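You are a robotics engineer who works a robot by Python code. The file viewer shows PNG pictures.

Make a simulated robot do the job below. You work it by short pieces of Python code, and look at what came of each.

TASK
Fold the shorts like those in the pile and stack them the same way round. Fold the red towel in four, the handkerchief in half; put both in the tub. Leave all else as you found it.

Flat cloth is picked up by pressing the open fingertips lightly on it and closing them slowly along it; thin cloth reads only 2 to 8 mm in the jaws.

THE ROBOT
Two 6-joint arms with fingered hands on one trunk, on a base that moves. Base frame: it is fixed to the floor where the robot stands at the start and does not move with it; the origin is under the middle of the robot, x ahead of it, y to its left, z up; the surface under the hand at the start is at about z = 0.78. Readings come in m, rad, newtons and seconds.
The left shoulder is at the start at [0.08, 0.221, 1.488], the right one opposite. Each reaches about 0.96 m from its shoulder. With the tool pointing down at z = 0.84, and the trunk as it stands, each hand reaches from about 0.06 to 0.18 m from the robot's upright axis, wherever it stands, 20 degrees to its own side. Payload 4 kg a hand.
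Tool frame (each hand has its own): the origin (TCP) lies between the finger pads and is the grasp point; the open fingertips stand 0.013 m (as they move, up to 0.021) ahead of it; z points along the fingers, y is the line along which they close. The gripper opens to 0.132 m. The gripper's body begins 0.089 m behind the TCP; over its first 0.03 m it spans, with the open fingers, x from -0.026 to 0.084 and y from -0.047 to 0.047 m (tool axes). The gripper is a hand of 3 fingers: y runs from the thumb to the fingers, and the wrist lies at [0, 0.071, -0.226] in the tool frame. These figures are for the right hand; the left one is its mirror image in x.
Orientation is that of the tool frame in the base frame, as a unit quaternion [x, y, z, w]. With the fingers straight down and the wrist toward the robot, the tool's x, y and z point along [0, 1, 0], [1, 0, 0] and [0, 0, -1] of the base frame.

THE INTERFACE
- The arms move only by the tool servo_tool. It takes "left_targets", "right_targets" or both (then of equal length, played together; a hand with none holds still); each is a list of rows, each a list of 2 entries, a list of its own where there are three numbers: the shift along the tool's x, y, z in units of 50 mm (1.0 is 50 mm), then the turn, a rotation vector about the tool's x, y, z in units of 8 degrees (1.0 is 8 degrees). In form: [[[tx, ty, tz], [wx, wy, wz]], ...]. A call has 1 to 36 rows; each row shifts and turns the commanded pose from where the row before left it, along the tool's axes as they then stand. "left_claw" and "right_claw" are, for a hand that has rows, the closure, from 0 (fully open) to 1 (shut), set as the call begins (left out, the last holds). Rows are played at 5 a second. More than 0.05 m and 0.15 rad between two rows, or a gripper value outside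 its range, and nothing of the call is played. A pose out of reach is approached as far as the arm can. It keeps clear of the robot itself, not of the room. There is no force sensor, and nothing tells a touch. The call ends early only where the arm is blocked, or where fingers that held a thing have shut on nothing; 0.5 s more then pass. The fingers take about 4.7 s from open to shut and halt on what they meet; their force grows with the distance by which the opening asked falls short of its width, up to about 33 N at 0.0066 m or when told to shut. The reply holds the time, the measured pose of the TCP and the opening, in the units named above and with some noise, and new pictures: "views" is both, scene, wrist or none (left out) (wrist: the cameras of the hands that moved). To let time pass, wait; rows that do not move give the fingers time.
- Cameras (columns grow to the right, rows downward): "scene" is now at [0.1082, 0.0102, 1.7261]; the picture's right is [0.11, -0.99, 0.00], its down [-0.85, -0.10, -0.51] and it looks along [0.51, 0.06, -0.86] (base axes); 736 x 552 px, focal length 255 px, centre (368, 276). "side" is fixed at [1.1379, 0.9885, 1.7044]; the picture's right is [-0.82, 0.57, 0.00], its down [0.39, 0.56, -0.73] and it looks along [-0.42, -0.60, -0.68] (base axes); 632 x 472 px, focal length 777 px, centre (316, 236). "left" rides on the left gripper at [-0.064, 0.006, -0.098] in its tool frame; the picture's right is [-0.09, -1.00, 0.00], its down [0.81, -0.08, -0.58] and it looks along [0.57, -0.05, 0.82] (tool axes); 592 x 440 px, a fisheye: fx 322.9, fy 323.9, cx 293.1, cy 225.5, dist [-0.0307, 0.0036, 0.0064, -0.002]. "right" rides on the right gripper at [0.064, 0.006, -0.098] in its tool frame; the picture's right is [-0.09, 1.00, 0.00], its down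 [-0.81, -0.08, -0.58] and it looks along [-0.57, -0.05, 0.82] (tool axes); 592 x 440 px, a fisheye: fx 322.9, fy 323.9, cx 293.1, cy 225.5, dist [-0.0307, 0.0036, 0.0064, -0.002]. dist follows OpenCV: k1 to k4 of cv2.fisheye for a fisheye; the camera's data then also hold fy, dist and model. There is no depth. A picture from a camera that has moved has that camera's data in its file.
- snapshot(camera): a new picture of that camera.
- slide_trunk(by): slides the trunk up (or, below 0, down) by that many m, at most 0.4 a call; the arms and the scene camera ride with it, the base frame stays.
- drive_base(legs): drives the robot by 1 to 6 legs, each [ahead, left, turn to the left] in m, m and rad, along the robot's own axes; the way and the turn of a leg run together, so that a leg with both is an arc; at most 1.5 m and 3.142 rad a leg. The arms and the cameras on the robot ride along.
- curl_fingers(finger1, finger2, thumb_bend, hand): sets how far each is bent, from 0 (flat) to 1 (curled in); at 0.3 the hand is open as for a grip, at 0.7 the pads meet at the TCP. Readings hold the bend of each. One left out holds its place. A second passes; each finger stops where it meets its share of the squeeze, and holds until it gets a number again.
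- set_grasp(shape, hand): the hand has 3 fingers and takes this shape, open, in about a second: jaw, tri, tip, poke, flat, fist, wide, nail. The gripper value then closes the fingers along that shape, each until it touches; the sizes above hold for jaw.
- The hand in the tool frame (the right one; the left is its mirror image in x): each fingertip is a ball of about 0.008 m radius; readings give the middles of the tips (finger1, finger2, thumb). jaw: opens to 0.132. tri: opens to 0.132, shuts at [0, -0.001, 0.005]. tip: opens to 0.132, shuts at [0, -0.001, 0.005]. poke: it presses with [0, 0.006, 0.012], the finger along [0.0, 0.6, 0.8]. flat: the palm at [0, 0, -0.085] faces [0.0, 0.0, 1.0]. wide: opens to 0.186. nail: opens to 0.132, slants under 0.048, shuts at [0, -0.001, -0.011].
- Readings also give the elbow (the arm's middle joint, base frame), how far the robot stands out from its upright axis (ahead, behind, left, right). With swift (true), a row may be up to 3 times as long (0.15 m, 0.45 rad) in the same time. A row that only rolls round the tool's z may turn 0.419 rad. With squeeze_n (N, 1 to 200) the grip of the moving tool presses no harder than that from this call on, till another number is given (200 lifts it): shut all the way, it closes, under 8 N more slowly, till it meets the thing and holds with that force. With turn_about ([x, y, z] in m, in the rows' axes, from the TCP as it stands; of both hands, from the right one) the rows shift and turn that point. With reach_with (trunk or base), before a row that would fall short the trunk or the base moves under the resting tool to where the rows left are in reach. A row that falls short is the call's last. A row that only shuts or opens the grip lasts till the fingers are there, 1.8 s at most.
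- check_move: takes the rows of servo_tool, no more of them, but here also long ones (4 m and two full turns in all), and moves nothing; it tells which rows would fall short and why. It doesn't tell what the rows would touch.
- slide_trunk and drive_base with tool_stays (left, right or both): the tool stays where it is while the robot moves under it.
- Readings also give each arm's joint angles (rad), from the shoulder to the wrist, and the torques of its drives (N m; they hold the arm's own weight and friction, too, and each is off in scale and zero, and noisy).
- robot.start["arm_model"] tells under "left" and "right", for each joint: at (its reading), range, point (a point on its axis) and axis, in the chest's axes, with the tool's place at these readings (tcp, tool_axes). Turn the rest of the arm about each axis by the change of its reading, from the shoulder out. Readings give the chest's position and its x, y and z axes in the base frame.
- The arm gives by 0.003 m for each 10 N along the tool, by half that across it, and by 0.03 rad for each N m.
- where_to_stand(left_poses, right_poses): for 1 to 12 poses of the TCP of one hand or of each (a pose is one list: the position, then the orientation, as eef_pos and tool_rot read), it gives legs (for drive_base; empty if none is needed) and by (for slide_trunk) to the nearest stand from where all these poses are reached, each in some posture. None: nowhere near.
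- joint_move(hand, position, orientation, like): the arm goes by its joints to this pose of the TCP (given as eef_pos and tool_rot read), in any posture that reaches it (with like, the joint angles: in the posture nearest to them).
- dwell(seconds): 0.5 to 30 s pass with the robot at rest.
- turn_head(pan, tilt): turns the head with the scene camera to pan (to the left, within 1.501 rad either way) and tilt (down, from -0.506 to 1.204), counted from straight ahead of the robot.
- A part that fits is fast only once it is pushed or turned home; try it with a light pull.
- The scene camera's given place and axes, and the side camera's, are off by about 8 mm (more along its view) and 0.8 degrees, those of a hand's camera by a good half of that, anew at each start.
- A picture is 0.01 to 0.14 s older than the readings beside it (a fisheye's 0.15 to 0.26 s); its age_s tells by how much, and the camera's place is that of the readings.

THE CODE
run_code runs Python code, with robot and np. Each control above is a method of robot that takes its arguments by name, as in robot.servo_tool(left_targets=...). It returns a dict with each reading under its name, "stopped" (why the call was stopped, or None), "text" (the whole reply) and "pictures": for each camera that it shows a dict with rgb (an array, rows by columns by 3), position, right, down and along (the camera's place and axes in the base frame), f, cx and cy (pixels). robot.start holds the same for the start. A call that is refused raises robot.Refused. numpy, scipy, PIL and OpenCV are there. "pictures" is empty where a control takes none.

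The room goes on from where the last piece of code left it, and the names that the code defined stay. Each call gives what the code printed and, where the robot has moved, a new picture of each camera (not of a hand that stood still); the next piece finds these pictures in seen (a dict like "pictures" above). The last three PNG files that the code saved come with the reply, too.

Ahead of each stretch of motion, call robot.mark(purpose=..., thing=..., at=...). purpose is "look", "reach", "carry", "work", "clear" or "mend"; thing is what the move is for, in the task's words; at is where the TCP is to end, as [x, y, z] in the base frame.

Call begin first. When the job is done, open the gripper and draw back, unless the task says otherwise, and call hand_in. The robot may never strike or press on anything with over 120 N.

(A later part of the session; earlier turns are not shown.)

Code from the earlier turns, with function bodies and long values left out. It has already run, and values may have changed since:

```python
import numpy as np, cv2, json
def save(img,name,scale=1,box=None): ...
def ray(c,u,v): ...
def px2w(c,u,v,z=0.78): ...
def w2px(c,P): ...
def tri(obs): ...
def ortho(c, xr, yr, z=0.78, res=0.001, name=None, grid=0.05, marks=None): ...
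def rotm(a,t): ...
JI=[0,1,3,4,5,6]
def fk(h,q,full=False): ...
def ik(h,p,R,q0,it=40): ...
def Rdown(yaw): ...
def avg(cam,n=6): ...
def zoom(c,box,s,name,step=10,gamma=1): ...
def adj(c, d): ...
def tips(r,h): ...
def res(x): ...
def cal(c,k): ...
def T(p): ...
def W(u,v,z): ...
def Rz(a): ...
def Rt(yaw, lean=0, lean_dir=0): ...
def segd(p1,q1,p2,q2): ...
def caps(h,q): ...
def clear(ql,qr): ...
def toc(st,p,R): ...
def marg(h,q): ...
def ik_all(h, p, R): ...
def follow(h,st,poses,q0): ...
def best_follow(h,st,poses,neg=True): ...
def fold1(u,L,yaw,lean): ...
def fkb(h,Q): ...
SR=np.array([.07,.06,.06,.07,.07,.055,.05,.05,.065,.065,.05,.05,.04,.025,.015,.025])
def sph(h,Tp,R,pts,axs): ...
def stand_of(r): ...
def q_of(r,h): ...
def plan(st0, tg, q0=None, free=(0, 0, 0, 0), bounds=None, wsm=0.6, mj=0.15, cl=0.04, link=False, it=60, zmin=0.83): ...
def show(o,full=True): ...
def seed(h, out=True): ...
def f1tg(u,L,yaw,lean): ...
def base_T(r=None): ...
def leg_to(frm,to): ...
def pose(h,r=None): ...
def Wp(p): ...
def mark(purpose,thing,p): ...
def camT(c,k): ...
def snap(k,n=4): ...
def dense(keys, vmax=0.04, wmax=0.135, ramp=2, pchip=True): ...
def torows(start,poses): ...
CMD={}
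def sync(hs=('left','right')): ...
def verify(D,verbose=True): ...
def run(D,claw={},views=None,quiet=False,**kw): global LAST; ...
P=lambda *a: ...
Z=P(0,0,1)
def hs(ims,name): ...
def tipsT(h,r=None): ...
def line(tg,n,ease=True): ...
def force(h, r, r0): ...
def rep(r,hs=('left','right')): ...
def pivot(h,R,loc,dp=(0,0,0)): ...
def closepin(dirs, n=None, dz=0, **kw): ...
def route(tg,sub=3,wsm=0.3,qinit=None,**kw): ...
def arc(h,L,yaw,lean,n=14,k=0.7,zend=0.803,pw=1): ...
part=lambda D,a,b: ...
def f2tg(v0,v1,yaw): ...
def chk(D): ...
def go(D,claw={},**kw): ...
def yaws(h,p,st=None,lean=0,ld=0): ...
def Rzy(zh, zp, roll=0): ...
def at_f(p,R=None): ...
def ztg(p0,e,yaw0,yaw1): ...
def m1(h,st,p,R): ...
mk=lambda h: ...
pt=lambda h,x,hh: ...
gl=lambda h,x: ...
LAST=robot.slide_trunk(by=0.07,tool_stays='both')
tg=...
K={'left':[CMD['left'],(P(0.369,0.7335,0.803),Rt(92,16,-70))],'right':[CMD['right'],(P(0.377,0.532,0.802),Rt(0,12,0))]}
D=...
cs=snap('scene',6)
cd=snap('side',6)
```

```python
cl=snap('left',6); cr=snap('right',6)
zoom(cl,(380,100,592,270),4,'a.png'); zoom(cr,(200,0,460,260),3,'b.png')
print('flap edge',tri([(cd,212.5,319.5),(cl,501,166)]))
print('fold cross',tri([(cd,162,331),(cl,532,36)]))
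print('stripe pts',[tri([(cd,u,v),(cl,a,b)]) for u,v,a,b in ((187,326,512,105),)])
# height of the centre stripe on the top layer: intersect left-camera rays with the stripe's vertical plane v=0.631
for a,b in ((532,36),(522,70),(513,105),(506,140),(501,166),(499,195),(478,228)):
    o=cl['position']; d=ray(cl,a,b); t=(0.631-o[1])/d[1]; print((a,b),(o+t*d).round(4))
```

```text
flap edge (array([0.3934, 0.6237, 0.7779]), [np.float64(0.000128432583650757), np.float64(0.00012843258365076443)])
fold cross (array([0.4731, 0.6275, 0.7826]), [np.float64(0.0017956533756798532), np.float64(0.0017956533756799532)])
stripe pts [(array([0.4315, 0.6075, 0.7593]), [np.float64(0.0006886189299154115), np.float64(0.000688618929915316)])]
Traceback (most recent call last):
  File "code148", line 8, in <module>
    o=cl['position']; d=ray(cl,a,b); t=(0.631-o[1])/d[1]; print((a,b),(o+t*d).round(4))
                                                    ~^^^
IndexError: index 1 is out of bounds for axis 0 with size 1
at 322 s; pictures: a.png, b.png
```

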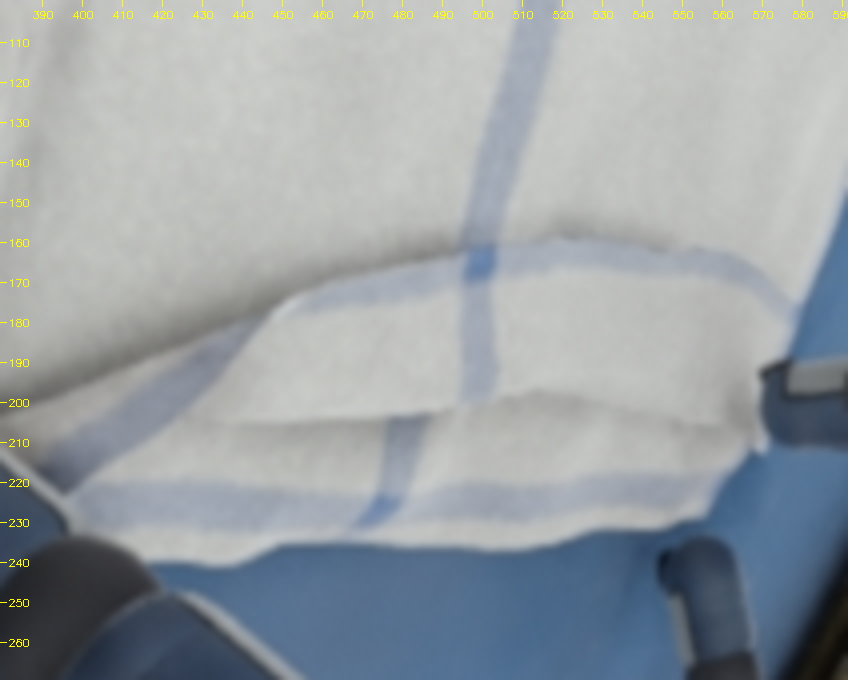

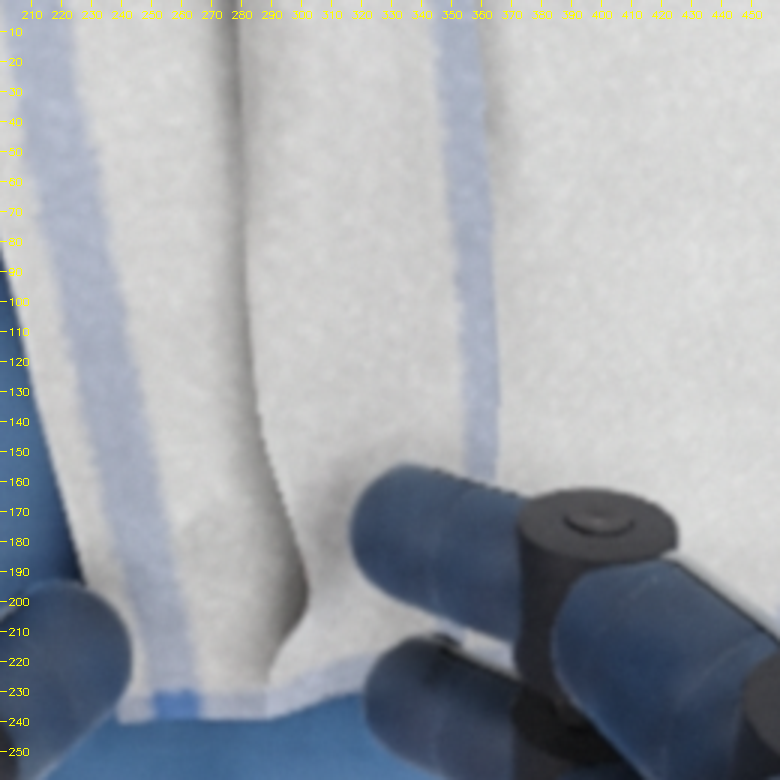

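```python
eT=np.array([np.cos(np.radians(8)),np.sin(np.radians(8)),0]); nT=np.array([-eT[1],eT[0],0])
tN=P(0.193,1.056,0.798)+eT*0.028-nT*0.022; tF=P(0.461,1.093,0.798)-eT*0.028-nT*0.022
def seed(h,st,p,R):
    s=[q for q in ik_all(h,*toc(st,p,R)) if q[5]<0]
    return s[0][JI] if s else q_of(LAST,h)
for nm,pl,pr,yl,yr,s0,bd in (('i',tN,tF,98,98,[-0.13,0.97,35,0.007],[0,50]),('i-',tN,tF,98,-82,[-0.13,1.05,10,0.007],[0,50]),('ii',tF,tN,-82,-82,[-0.13,1.2,-30,0.007],[-50,0])):
    tg={'left':[(pl,Rt(yl),30),(pl+Z*0.19,Rt(yl),(2,1.5,3))],'right':[(pr,Rt(yr),30),(pr+Z*0.19,Rt(yr),(2,1.5,3))]}
    q0={h:seed(h,np.array(s0),*tg[h][0][:2]) for h in tg}
    print(nm); show(plan(s0,tg,q0,free=(1,1,1,0),bounds=[[-0.25,-0.125],[0.8,1.3],bd,[-0.1,0.1]],wsm=0.1,mj=0.2,cl=0.03))
```

```text
i
cost 0.53 stand [-0.124  0.993 14.195  0.007] clear 0.027
  left err 0.0002 margin 0.35
      [0.224 1.038 0.798] [ 0. -0. -0.] [-0.6  -0.08  1.48  0.68 -1.13  1.85]
      [0.224 1.038 0.988] [16. -7. -0.] [-0.46 -0.23  2.09  0.87 -1.38  1.93]
  right err 0.0001 margin 0.2
      [0.436 1.067 0.798] [-0. -0. -0.] [-0.43  0.68  0.35 -0.59 -1.47 -0.84]
      [0.436 1.067 0.988] [-15. -17.  -4.] [-0.4   0.21  1.7  -0.55 -1.81 -1.19]
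i-
cost 0.06 stand [-0.124  0.937  6.598  0.007] clear 0.072
  left err 0.0 margin 0.26
      [0.224 1.038 0.798] [-0.  0. -0.] [-0.31 -0.2   1.6   0.7  -1.23  1.71]
      [0.224 1.038 0.988] [ 5. -3. -0.] [-0.26 -0.26  2.18  0.72 -1.6   1.98]
  right err 0.0001 margin 0.2
      [0.436 1.067 0.798] [0. 0. 0.] [-0.41  0.68  0.35  0.84 -0.93  1.48]
      [0.436 1.067 0.988] [ 0. -0. -0.] [-0.41  0.46  1.32  0.64 -1.5   2.01]
ii
cost 0.91 stand [-0.17   0.833  0.008  0.007] clear 0.015
  left err 0.0006 margin 0.19
      [0.436 1.067 0.799] [-0. -0. -0.] [-0.1   0.69  0.35 -0.7  -1.31 -1.05]
      [0.437 1.067 0.988] [ -9. -32.   6.] [-0.02  0.96  0.35 -0.51 -1.81 -1.72]
  right err 0.0008 margin 0.68
      [0.223 1.038 0.797] [0. 0. 0.] [-0.83  0.35  0.93  0.68 -0.91  1.94]
      [0.224 1.038 0.988] [ 9. 16.  1.] [-0.86  0.1   1.76  0.49 -1.11  2.16]
at 322 s; pictures: none, as the robot has not moved
```

```python
RS=Rt(82,1.5,82)
mark('work','handkerchief',P(0.325,0.578,0.825))
KR=[CMD['right'],(P(0.372,0.538,0.835),Rt(12,12,0)),(P(0.42,0.57,0.835),Rt(66,4,30)),(P(0.431,0.578,0.80),RS)]
KL=[CMD['left'],(P(0.36,0.765,0.84),Rt(90,8,-70)),(P(0.31,0.80,0.865),Rt(86,3,-70)),(P(0.29,0.81,0.87),Rt(84))]
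D=dense({'left':KL,'right':KR},vmax=0.025); verify(D); assert chk(D)
K2={'right':[KR[-1],(P(0.35,0.578,0.7995),RS),(P(0.328,0.578,0.806),RS),(P(0.325,0.578,0.84),RS)]}
D2=dense(K2,vmax=0.014); verify({'left':D['left']+[D['left'][-1]]*len(D2['right']),'right':D['right']+D2['right']})
print(chk({'right':D['right']+D2['right']}))
```

```text
left rows 13 ikerr 0.0002 margin 0.29 max dq 0.09 qend [ 0.07 -0.11  1.73  0.7  -1.72  1.48]
right rows 13 ikerr 0.0001 margin 0.02 max dq 0.14 qend [-0.44  0.56  0.6  -0.55 -1.57 -0.88]
clear 0.079 lowest arm z {'left': np.float64(0.887), 'right': np.float64(0.877)}
left rows 25 ikerr 0.0002 margin 0.29 max dq 0.09 qend [ 0.07 -0.11  1.73  0.7  -1.72  1.48]
right rows 25 ikerr 0.0002 margin 0.07 max dq 0.14 qend [-0.54  0.17  1.33 -0.54 -1.91 -0.97]
clear 0.047 lowest arm z {'left': np.float64(0.887), 'right': np.float64(0.877)}
True
at 322 s; pictures: scene, side
```

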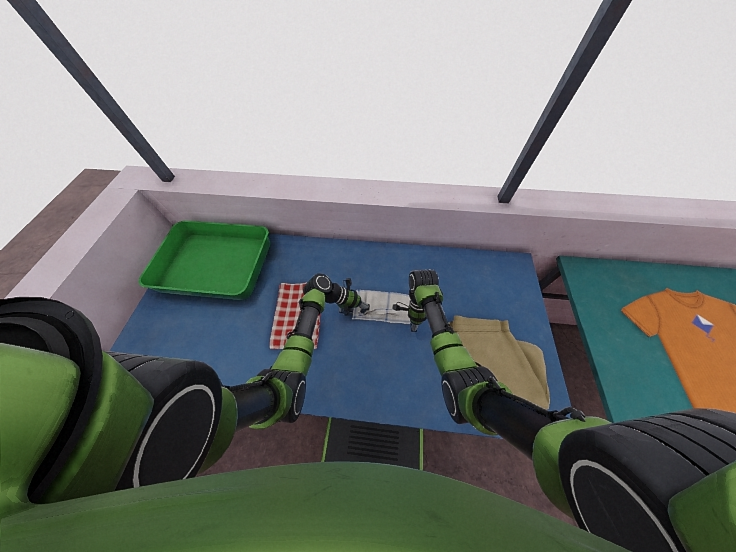

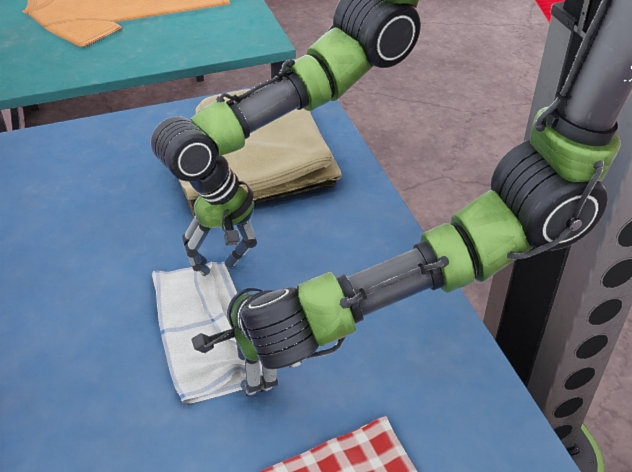

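```python
KR=[CMD['right'],(P(0.372,0.538,0.835),Rt(12,17,0)),(P(0.415,0.566,0.838),Rt(62,10,15)),(P(0.431,0.578,0.822),RS)]
D=dense({'left':KL,'right':KR},vmax=0.025); verify(D); assert chk(D)
run(part(D,0,3),quiet=True); run(part(D,3,99),{'right':0.5,'left':0.58})
cs=snap('scene',6); cd=snap('side',6); cr=snap('right',6); ortho(cr,(0.32,0.50),(0.48,0.78),0.784,0.0004,'a.png',grid=0.02,marks=list(tipsT('right'))); zoom(cd,(130,220,330,420),4,'b.png')
print(tipsT('right').round(4))
```

```text
left rows 14 ikerr 0.0002 margin 0.29 max dq 0.08 qend [ 0.07 -0.11  1.73  0.7  -1.72  1.48]
right rows 14 ikerr 0.0002 margin 0.07 max dq 0.11 qend [-0.44  0.51  0.77 -0.55 -1.67 -0.94]
clear 0.085 lowest arm z {'left': np.float64(0.886), 'right': np.float64(0.886)}
t 326.5 stopped None stand [-0.119  0.64  -0.305  0.007]
  left [0.2891 0.8107 0.8701] z [ 0. -0. -1.] y [ 0.1   0.99 -0.  ] open 0.0548 q [ 0.07 -0.12  1.74  0.7  -1.71  1.47] tq [2.03 8.32 6.11 0.88 0.03 0.12]
  right [0.4314 0.5788 0.8222] z [ 0.    0.03 -1.  ] y [0.14 0.99 0.03] open 0.065 q [-0.44  0.51  0.78 -0.55 -1.67 -0.94] tq [ 0.47 15.68  6.85 -0.51 -0.26 -0.14]
    left off mm [-0.9  0.7  0.1] deg [-0.2 -0.1  0.2] tips [ 0.0347  0.0054  0.0348  0.005  -0.0374  0.0032]
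    right off mm [0.4 0.8 0.2] deg [ 0.1  0.1 -0. ] tips [ 0.04    0.0046  0.0407  0.0049 -0.0417  0.0038]
[[0.4253 0.6201 0.8188]
 [0.449  0.6175 0.8184]
 [0.4258 0.5376 0.8172]]
at 327 s; pictures: scene, right, left, side, a.png, b.png
```

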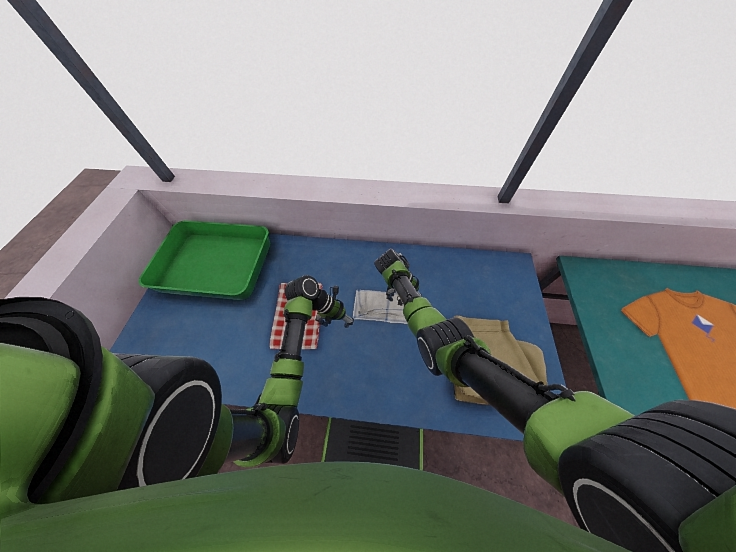

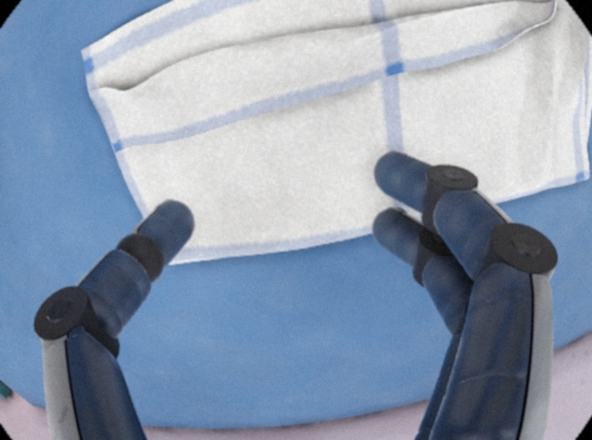

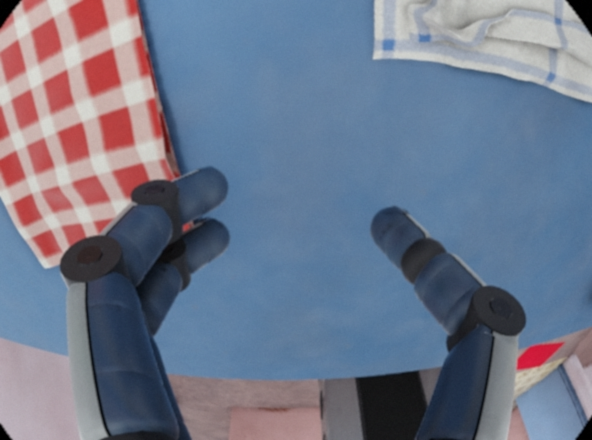

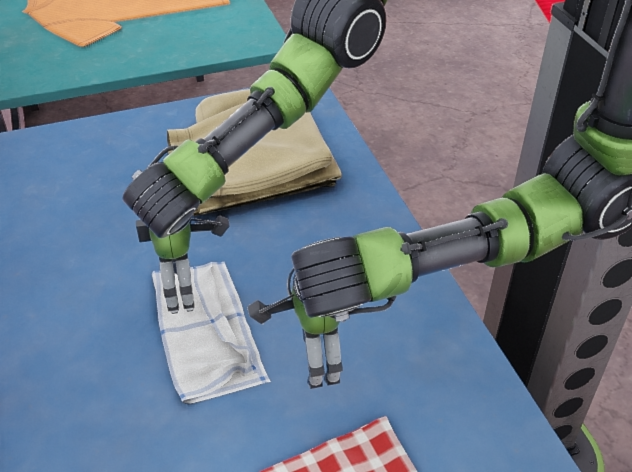

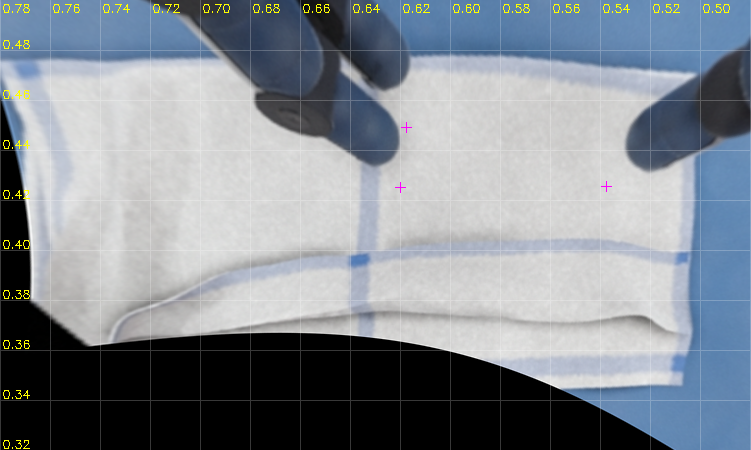

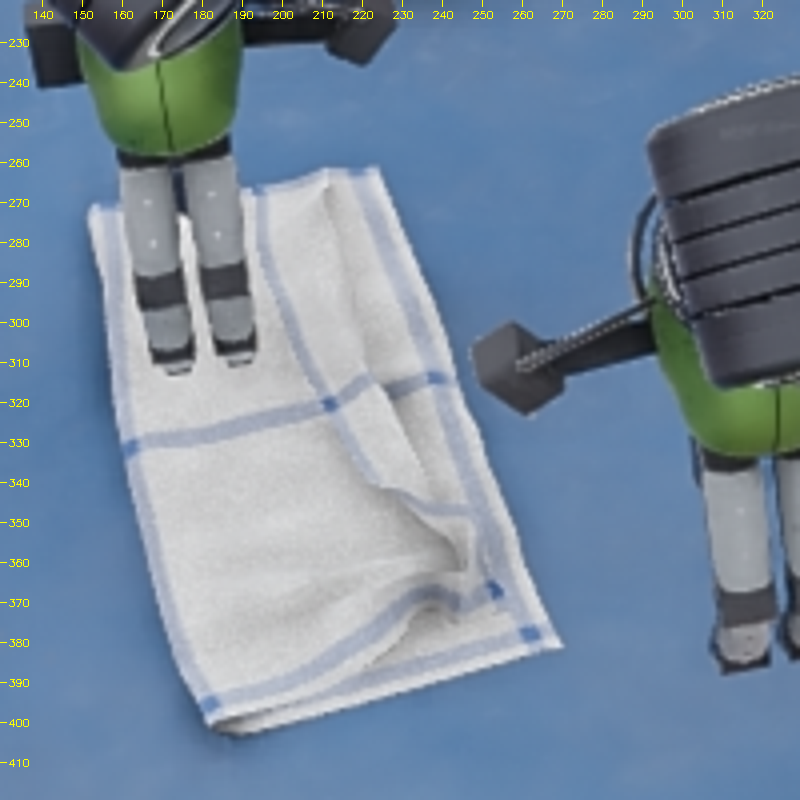

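```python
RS=Rt(86,0.7,86)
D1=line({'right':(P(0.428,0.595,0.7985),RS)},6)
K2={'right':[D1['right'][-1],(P(0.352,0.595,0.7978),RS),(P(0.325,0.595,0.803),RS),(P(0.318,0.597,0.84),Rt(86,3,0))]}
D2=dense(K2,vmax=0.012); D={'right':D1['right']+D2['right']}
go(D,{'right':0.255})
cs=snap('scene',6); cd=snap('side',6); cr=snap('right',6); ortho(cr,(0.28,0.50),(0.46,0.80),0.784,0.0004,'a.png',grid=0.02); zoom(cd,(130,220,330,420),4,'b.png')
```

```text
right rows 20 ikerr 0.0001 margin 0.11 max dq 0.09 qend [-0.62  0.15  1.35 -0.58 -1.9  -0.95]
clear 0.025 lowest arm z {'left': np.float64(0.948), 'right': np.float64(0.876)}
t 330.9 stopped None stand [-0.12   0.64  -0.305  0.007]
  right [0.3185 0.598  0.8403] z [ 0.05 -0.   -1.  ] y [0.07 1.   0.  ] open 0.099 q [-0.62  0.16  1.34 -0.58 -1.89 -0.94] tq [ 0.08 10.83  7.57 -0.55 -0.3  -0.11]
    right off mm [0.5 1.  0.3] deg [-0.2  0.1  0.1] tips [ 0.0573  0.0046  0.0574  0.0049 -0.0574  0.0039]
at 331 s; pictures: scene, right, side, a.png, b.png
```

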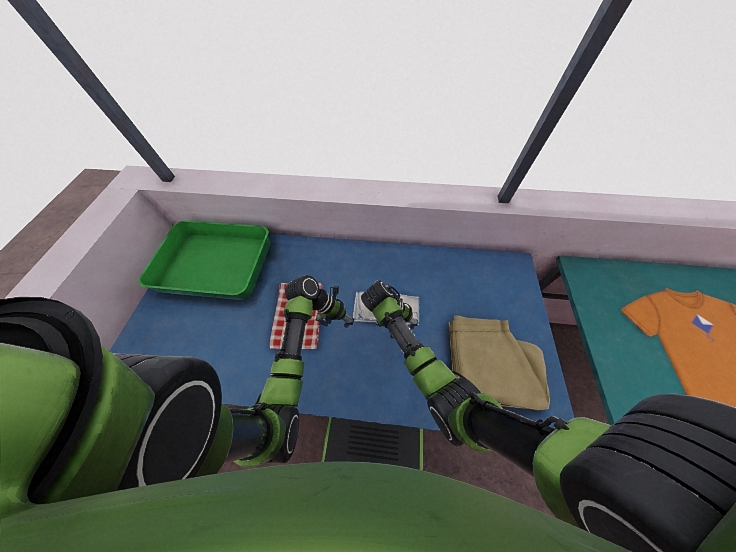

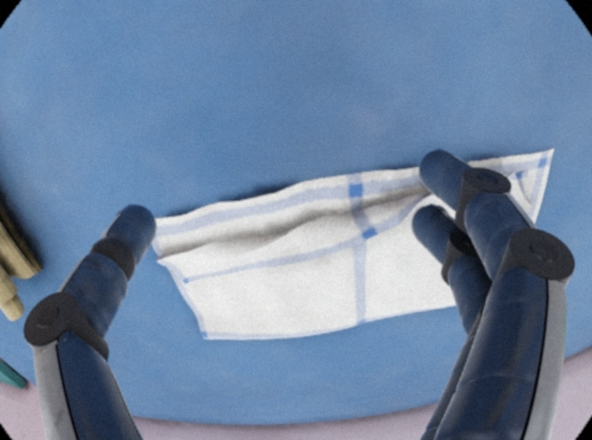

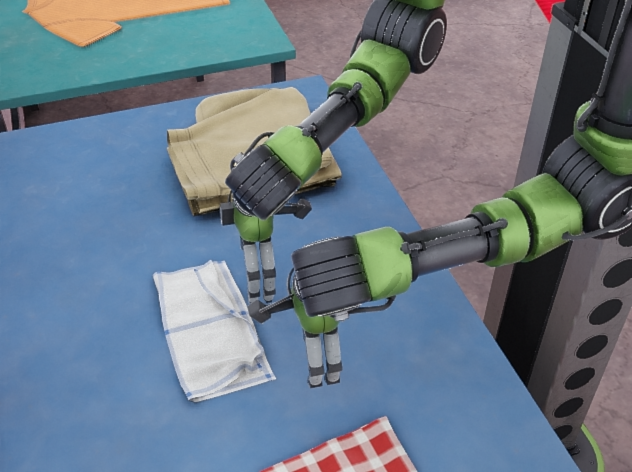

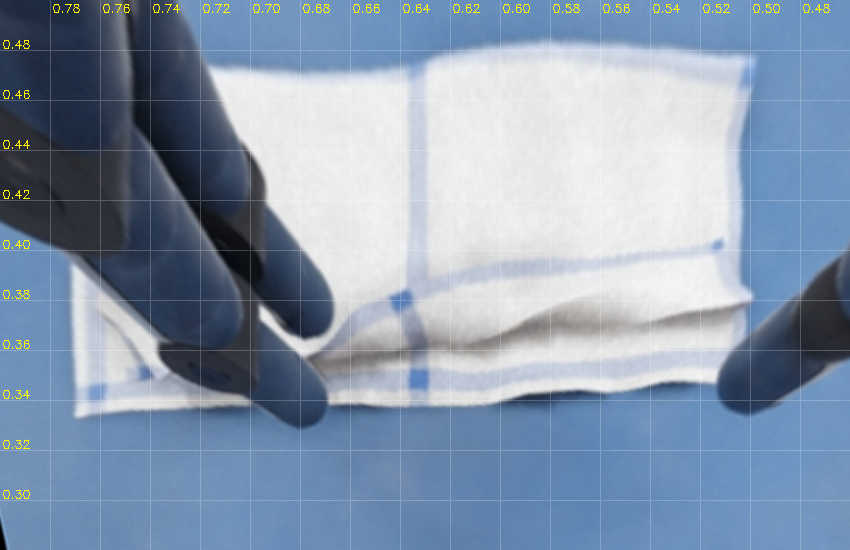

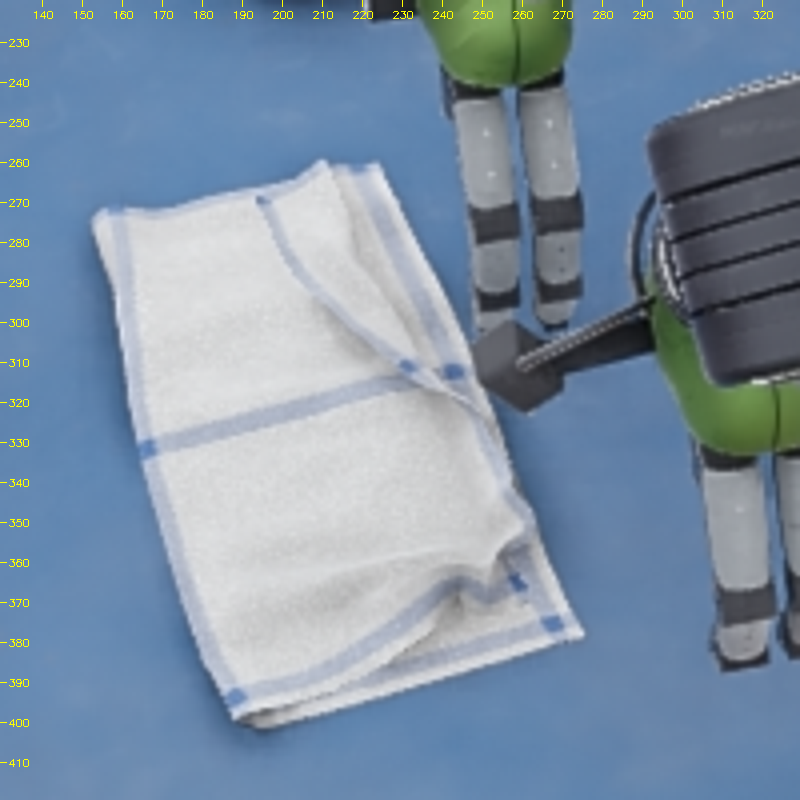

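```python
RP=Rt(92,20,-88)
loc=np.array([0.012,0.024,0.0048])   # near finger at 0.032 opening
fp=lambda u,v,z,R=RP:P(u,v,z)-R@loc
print(fp(0.398,0.628,0.7925),(fp(0.398,0.628,0.7925)+RP@[0,-0.025,0.004]).round(3),(fp(0.398,0.628,0.7925)+RP@[-0.012,0.024,0.0048]).round(3))
K1={'right':[CMD['right'],(fp(0.375,0.632,0.838),Rt(90,14,-75)),(fp(0.403,0.63,0.815),RP),(fp(0.403,0.627,0.7928),RP)]}
D1=dense(K1,vmax=0.014,ramp=2)
K2={'right':[K1['right'][-1],(fp(0.38,0.58,0.7922),RP),(fp(0.358,0.535,0.7922),RP),(fp(0.325,0.51,0.793),RP),(fp(0.315,0.515,0.835),Rt(90,14,-70))]}
D2=dense(K2,vmax=0.012); D={'right':D1['right']+D2['right']}; print(len(D1['right'])); verify(D); print(chk(D))
```

```text
[0.4107 0.6075 0.8052] [0.412 0.583 0.81 ] [0.422 0.629 0.792]
12
right rows 30 ikerr 1.1260 margin -0.15 max dq 3.64 qend [-0.57  2.16  0.03 -1.13 -1.87  3.  ]
clear -0.019 lowest arm z {'left': np.float64(0.948), 'right': np.float64(0.876)}
check: right hand would fall short: row 9, 10, 11 (row 9: the arm is stretched; short by 0.01 m and 0.035 rad; another posture of the arm reaches the last pose; with reach_with the robot looks for a place from which the rows are in reach)
right fingertips at the last pose, as now bent (base frame): [[0.722, 0.205, 0.829], [0.745, 0.199, 0.831], [0.701, 0.095, 0.857]]
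False
at 331 s; pictures: scene, side
```

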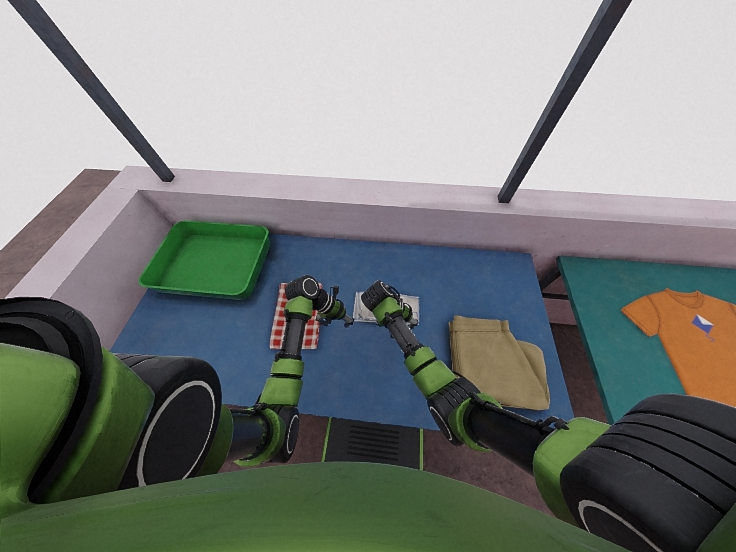

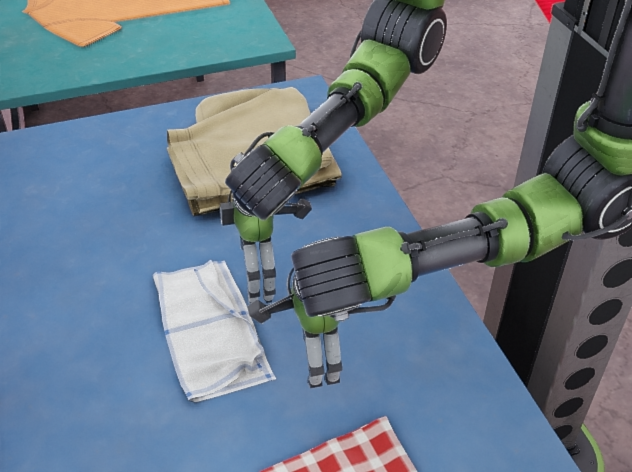

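```python
RP=Rt(94,11,-48)
loc=np.array([0.012,0.036,0.0048])   # near finger at 0.056 opening
fp=lambda u,v,z,R=RP:P(u,v,z)-R@loc
p_=fp(0.403,0.627,0.7925); print(p_,(p_+RP@[0,-0.037,0.004]).round(3),(p_+RP@[-0.012,0.036,0.0048]).round(3))
K1={'right':[CMD['right'],(fp(0.378,0.632,0.836),Rt(92,9,-35)),(fp(0.403,0.63,0.815),RP),(fp(0.403,0.627,0.7928),RP)],
    'left':[CMD['left'],(P(0.275,0.845,0.87),Rt(84)),(P(0.268,0.86,0.87),Rt(84)),(P(0.265,0.865,0.87),Rt(84))]}
D1=dense(K1,vmax=0.014,ramp=2)
K2={'right':[K1['right'][-1],(fp(0.38,0.58,0.7922),RP),(fp(0.358,0.537,0.7922),RP),(fp(0.325,0.518,0.793),RP),(fp(0.315,0.53,0.84),Rt(92,10,-35))]}
D2=dense(K2,vmax=0.012); D={'right':D1['right']+D2['right'],'left':D1['left']+[D1['left'][-1]]*len(D2['right'])}; print(len(D1['right'])); verify(D); print(chk(D))
```

```text
[0.4164 0.5931 0.804 ] [0.419 0.556 0.806] [0.427 0.629 0.795]
12
left rows 30 ikerr 0.0001 margin 0.18 max dq 0.02 qend [ 0.24 -0.16  1.77  0.68 -1.83  1.34]
right rows 30 ikerr 0.0002 margin 0.25 max dq 0.12 qend [-0.47  0.    1.53 -0.79 -1.76 -1.15]
clear 0.029 lowest arm z {'left': np.float64(0.947), 'right': np.float64(0.879)}
True
at 331 s; pictures: scene, side
```

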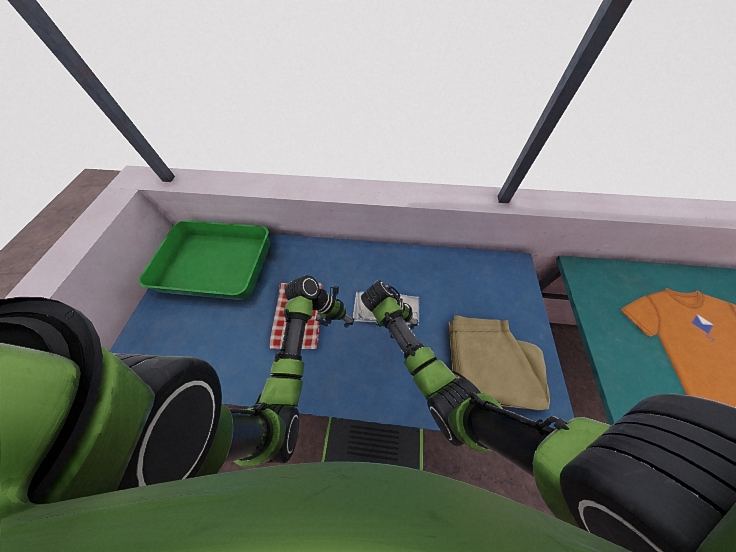

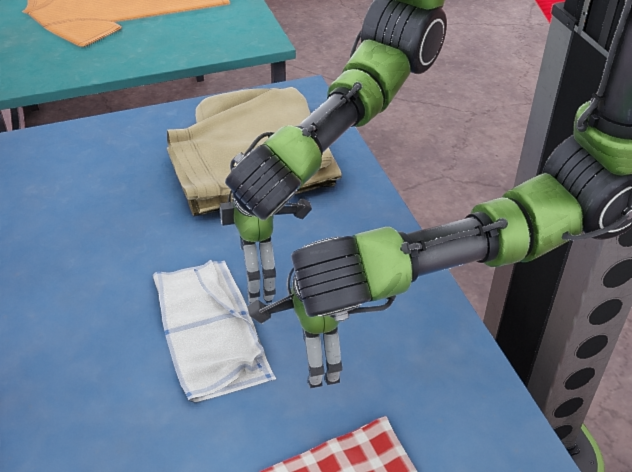

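```python
mark('work','handkerchief',D['right'][-1][0])
run(D,{'right':0.57})
cs=snap('scene',6); cd=snap('side',6); cr=snap('right',6); ortho(cr,(0.28,0.50),(0.44,0.80),0.784,0.0004,'a.png',grid=0.02); zoom(cd,(130,220,330,420),4,'b.png')
```

```text
t 337.3 stopped None stand [-0.121  0.64  -0.305  0.007]
  right [0.3287 0.4972 0.8522] z [ 0.15 -0.1  -0.98] y [-0.03  0.99 -0.11] open 0.0564 q [-0.48 -0.    1.53 -0.79 -1.75 -1.14] tq [ 0.    8.26  7.78 -0.62 -0.14 -0.15]
  left [0.2644 0.865  0.8701] z [ 0. -0. -1.] y [ 0.1   0.99 -0.  ] open 0.0548 q [ 0.24 -0.16  1.78  0.68 -1.82  1.33] tq [ 2.21  6.34  5.75  0.79 -0.2   0.16]
    right off mm [0.3 1.1 0.7] deg [-0.2 -0.2 -0.1] tips [ 0.0372  0.0052  0.0379  0.0056 -0.0369  0.003 ]
    left off mm [-0.6  0.   0.1] deg [-0.2 -0.1  0.2] tips [ 0.0347  0.0054  0.0348  0.005  -0.0374  0.0032]
at 337 s; pictures: scene, right, left, side, a.png, b.png
```

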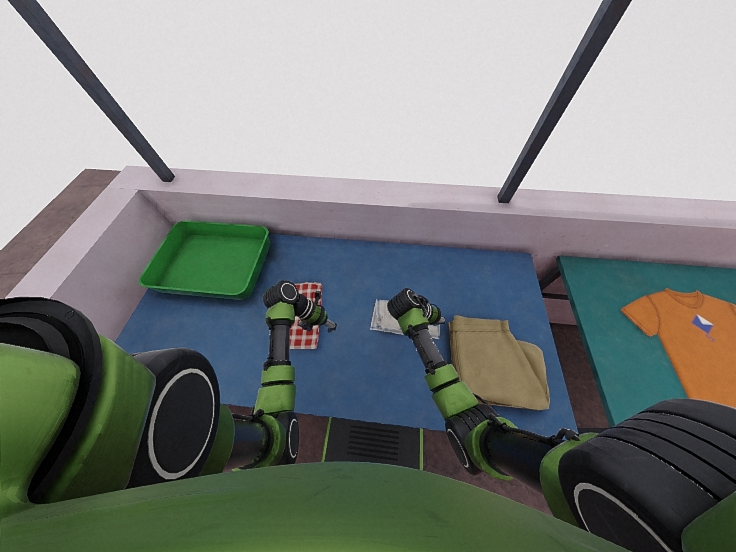

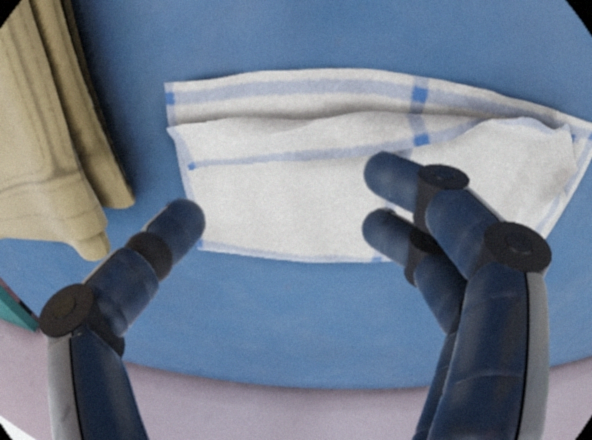

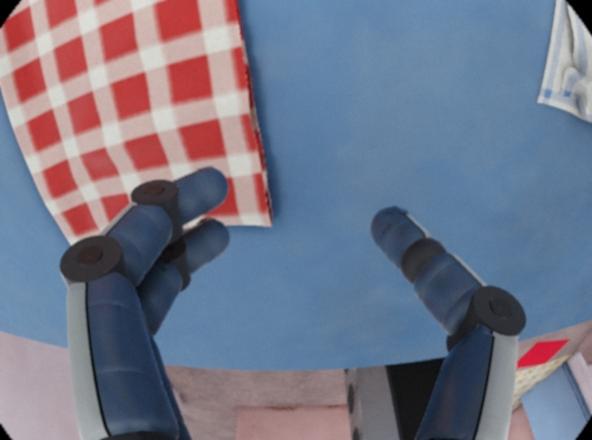

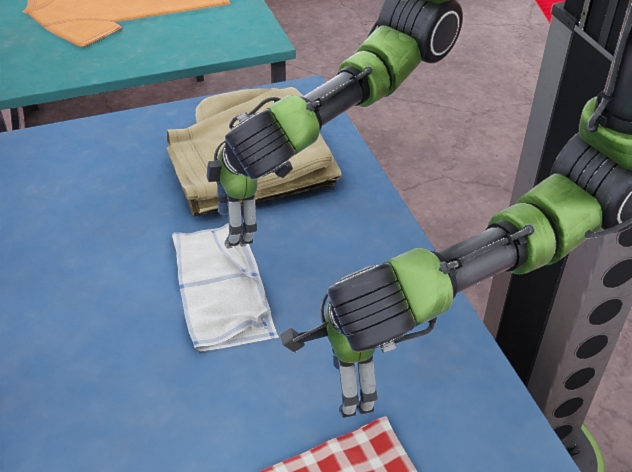

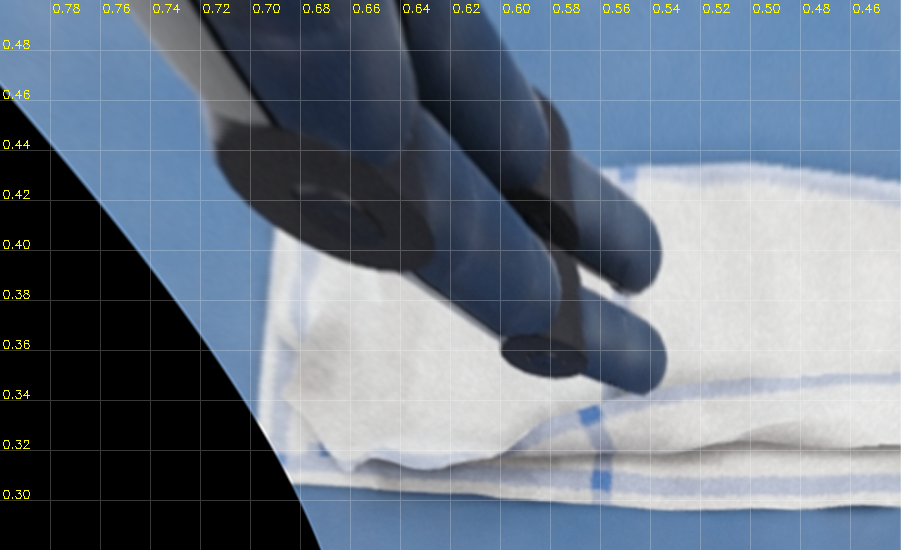

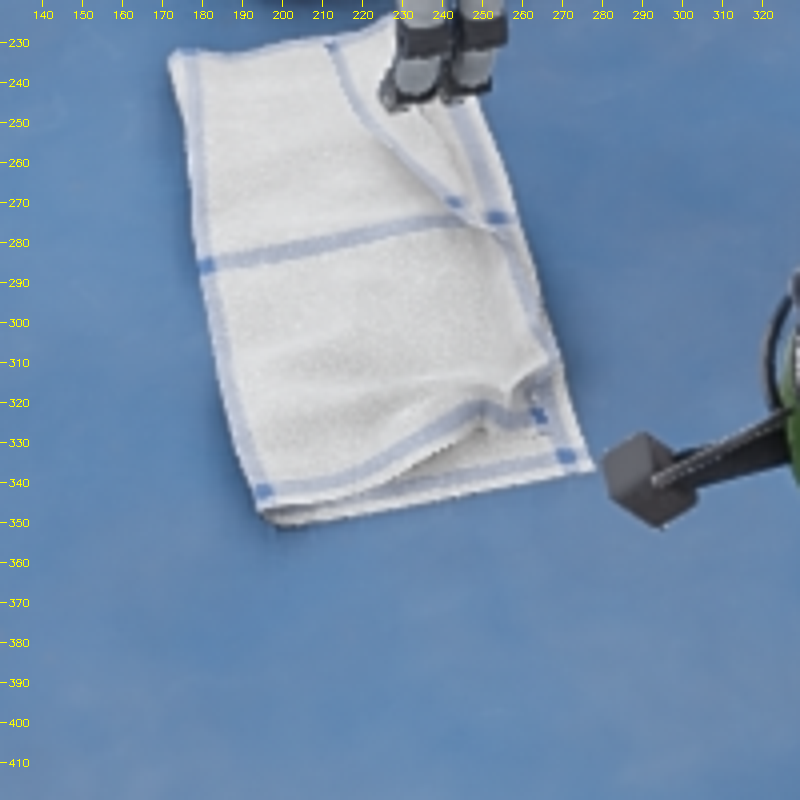

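```python
cs=snap('scene',8); cl=snap('left',6)
a=ortho(cs,(0.3,0.76),(1.14,1.68),0.783,0.0008); b=ortho(cs,(0.3,0.76),(1.14,1.68),0.862,0.0008); hs([a,b],'a.png')
tN=P(0.193,1.056,0.797)+eT*0.028-nT*0.02; tF=P(0.461,1.093,0.797)-eT*0.028-nT*0.02
for s0 in ([-0.13,0.95,25,0.007],[-0.13,0.92,38,0.007]):
    R0=Rt(98,4,-82)
    tg={'left':[(tN,R0,30),(tN+Z*0.19,Rt(98),(2,1.5,3))],'right':[(tF,R0,30),(tF+Z*0.19,Rt(98),(2,1.5,3))]}
    q0={h:q_of(LAST,h) for h in tg}
    show(plan(s0,tg,q0,free=(1,1,0,0),bounds=[[-0.25,-0.13],[0.8,1.3],[0,50],[-0.1,0.1]],wsm=0.1,mj=0.2,cl=0.04))
```

```text
cost 0.59 stand [-0.13   0.957 25.     0.007] clear 0.03
  left err 0.0004 margin 0.41
      [0.223 1.04  0.797] [ 0. -0. -0.] [-0.61  0.01  1.37  0.79 -1.21  1.66]
      [0.223 1.04  0.987] [12.  0. -0.] [-0.52 -0.03  1.92  0.88 -1.6   1.97]
  right err 0.0004 margin 0.2
      [0.436 1.069 0.797] [-0.  0. -0.] [-0.32  0.67  0.35 -0.6  -1.54 -0.78]
      [0.436 1.069 0.987] [-20. -16.  -5.] [-0.22  0.15  1.78 -0.46 -1.81 -1.18]
cost 0.56 stand [-0.151  0.902 38.     0.007] clear 0.03
  left err 0.0004 margin 0.34
      [0.223 1.04  0.797] [ 0. -0. -0.] [-0.66  0.2   1.12  0.8  -1.3   1.49]
      [0.223 1.04  0.987] [ 9. -3. -0.] [-0.62  0.13  1.76  0.85 -1.67  1.83]
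  right err 0.0004 margin 0.2
      [0.436 1.069 0.797] [-0.  0. -0.] [-0.12  0.67  0.35 -0.59 -1.56 -0.75]
      [0.436 1.069 0.987] [-20. -18.  -5.] [-0.04  0.13  1.8  -0.47 -1.81 -1.13]
at 337 s; pictures: a.png
```

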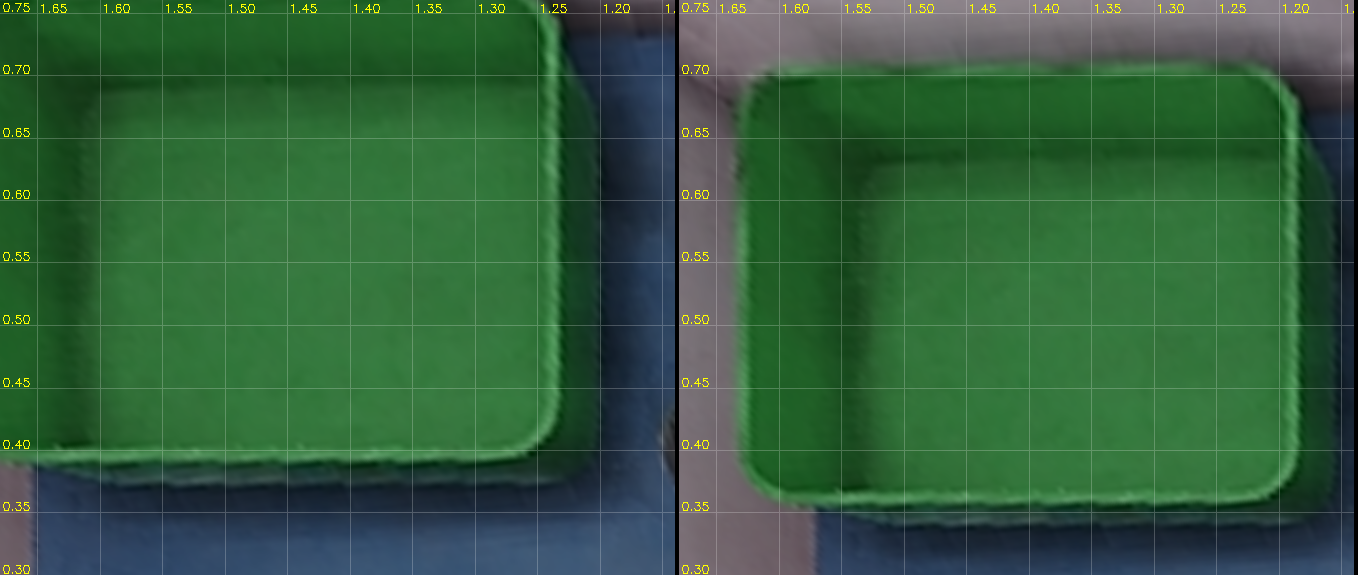

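```python
mark('reach','red towel',tF)
LAST=robot.drive_base(legs=[leg_to(base_T(),[-0.135,0.972,27])]); rep(LAST); sync()
R0=Rt(98,4.5,-82)
tN=P(0.193,1.056,0.797)+eT*0.028-nT*0.009; tF=P(0.461,1.093,0.797)-eT*0.028-nT*0.009
st=stand_of(LAST); print(m1('left',st,tN,R0),m1('right',st,tF,R0),m1('right',st+[0,0,0,-0.02],tF,R0))
tg={'left':[(P(0.165,1.17,0.87),Rt(104),3),(tN+Z*0.04,R0,30)],'right':[(P(0.41,1.072,0.855),Rt(105,7,-40),3),(tF+Z*0.04,R0,30)]}
K=route(tg,sub=1,cl=0.03); D=dense(K,vmax=0.035); verify(D); print(chk(D))
```

```text
t 340.1 stopped None stand [-0.133  0.982 26.908  0.007]
  left [0.1069 1.3578 0.8697] z [ 0.   -0.01 -1.  ] y [-0.36  0.93 -0.01] open 0.0548 q [ 0.25 -0.16  1.78  0.68 -1.82  1.33] tq [ 2.26  6.18  6.51  0.83 -0.06  0.12]
  right [0.3324 1.0601 0.8522] z [ 0.18 -0.03 -0.98] y [-0.48  0.87 -0.11] open 0.0564 q [-0.48  0.    1.53 -0.79 -1.75 -1.14] tq [ 0.85  7.25  7.94 -0.69 -0.17 -0.07]
0.83(q4 1.33) 0.35(q4 0.67) 0.28(q4 0.81)
left plan err 0.0007 rot dev [0. 0. 0.] end dev [ 0. -0. -0.]
right plan err 0.0005 rot dev [0. 0. 0.] end dev [-0.  0.  0.]
left rows 12 ikerr 0.0001 margin 0.34 max dq 0.11 qend [-0.67  0.01  1.49  0.76 -1.28  1.77]
right rows 12 ikerr 0.0001 margin 0.18 max dq 0.08 qend [-0.27  0.44  0.9  -0.64 -1.8  -0.97]
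clear 0.008 lowest arm z {'left': np.float64(0.914), 'right': np.float64(0.914)}
True
at 340 s; pictures: scene, right, left, side
```

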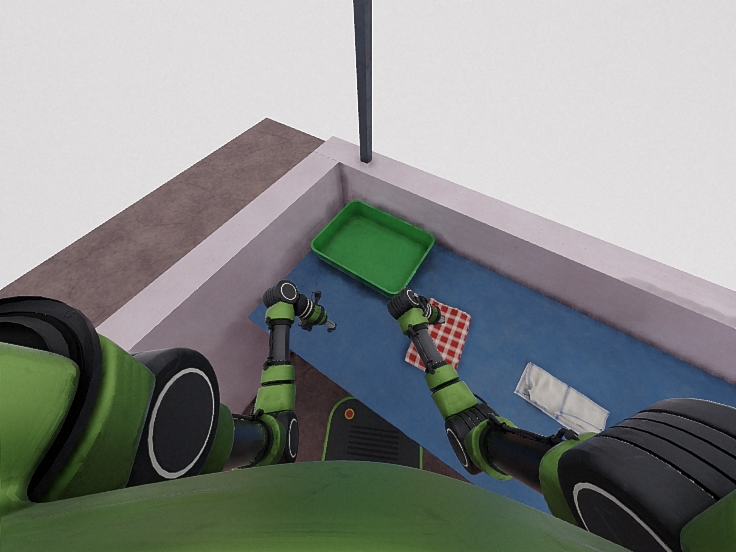

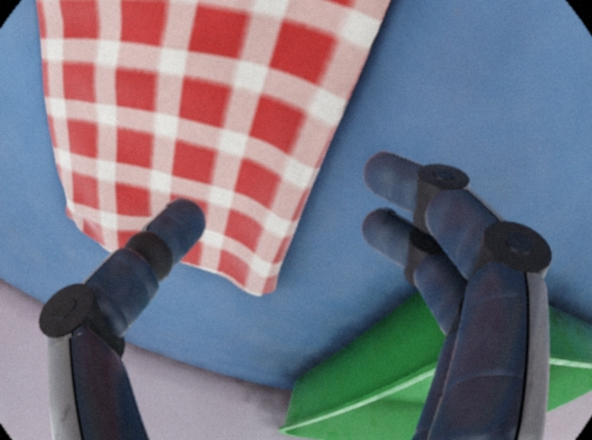

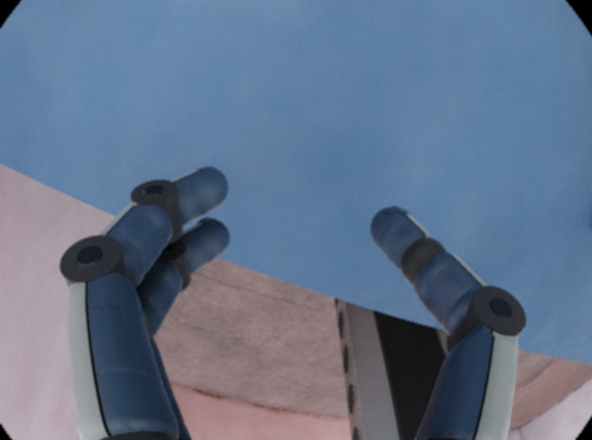

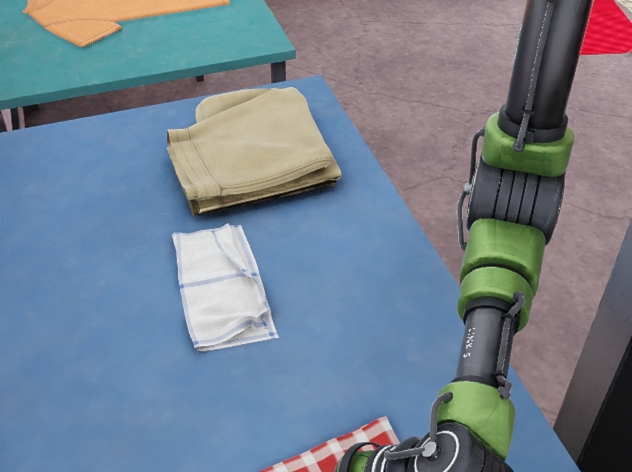

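```python
def clr(pl,Rl,pr,Rr,st=None):
    st=stand_of(LAST) if st is None else st; Sp={}; mg=[]
    for h,p,R in (('left',pl,Rl),('right',pr,Rr)):
        q,e_=ik(h,*toc(st,p,R),np.array(LAST[h+'_joint angles']),40); Sp[h]=sph(h,*fkb(h,q[None][:,JI]))[0]; mg.append(round(marg(h,q),2) if e_<1e-3 else None)
    d=np.linalg.norm(Sp['left'][:,None]-Sp['right'][None],axis=2)-SR[:,None]-SR[None]
    return round(d.min(),3),tuple(int(i) for i in np.unravel_index(d.argmin(),d.shape)),mg
for z in (0,0.04):
  for yl,ll,dl,yr,lr,dr in ((98,4.5,-82,98,4.5,-82),(104,6,-45,94,4.5,-82),(108,7,-40,90,4.5,-90),(104,8,-30,98,4.5,-82),(98,8,-30,90,5,-110)):
    print(z,(yl,ll,dl,yr,lr,dr),clr(tN+Z*z,Rt(yl,ll,dl),tF+Z*z,Rt(yr,lr,dr)))
```

```text
0 (98, 4.5, -82, 98, 4.5, -82) (np.float64(0.02), (9, 6), [np.float64(0.83), np.float64(0.35)])
0 (104, 6, -45, 94, 4.5, -82) (np.float64(0.036), (15, 15), [np.float64(0.95), np.float64(0.34)])
0 (108, 7, -40, 90, 4.5, -90) (np.float64(0.041), (15, 15), [np.float64(1.0), np.float64(0.33)])
0 (104, 8, -30, 98, 4.5, -82) (np.float64(0.042), (15, 15), [np.float64(0.99), np.float64(0.35)])
0 (98, 8, -30, 90, 5, -110) (np.float64(0.046), (15, 15), [np.float64(0.92), np.float64(0.3)])
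0.04 (98, 4.5, -82, 98, 4.5, -82) (np.float64(0.006), (9, 6), [np.float64(0.74), np.float64(0.21)])
0.04 (104, 6, -45, 94, 4.5, -82) (np.float64(0.025), (9, 5), [np.float64(0.86), np.float64(0.18)])
0.04 (108, 7, -40, 90, 4.5, -90) (np.float64(0.034), (9, 5), [np.float64(0.86), np.float64(0.16)])
0.04 (104, 8, -30, 98, 4.5, -82) (np.float64(0.029), (9, 5), [np.float64(0.85), np.float64(0.21)])
0.04 (98, 8, -30, 90, 5, -110) (np.float64(0.034), (9, 5), [np.float64(0.83), np.float64(0.16)])
at 340 s; pictures: none, as the robot has not moved
```

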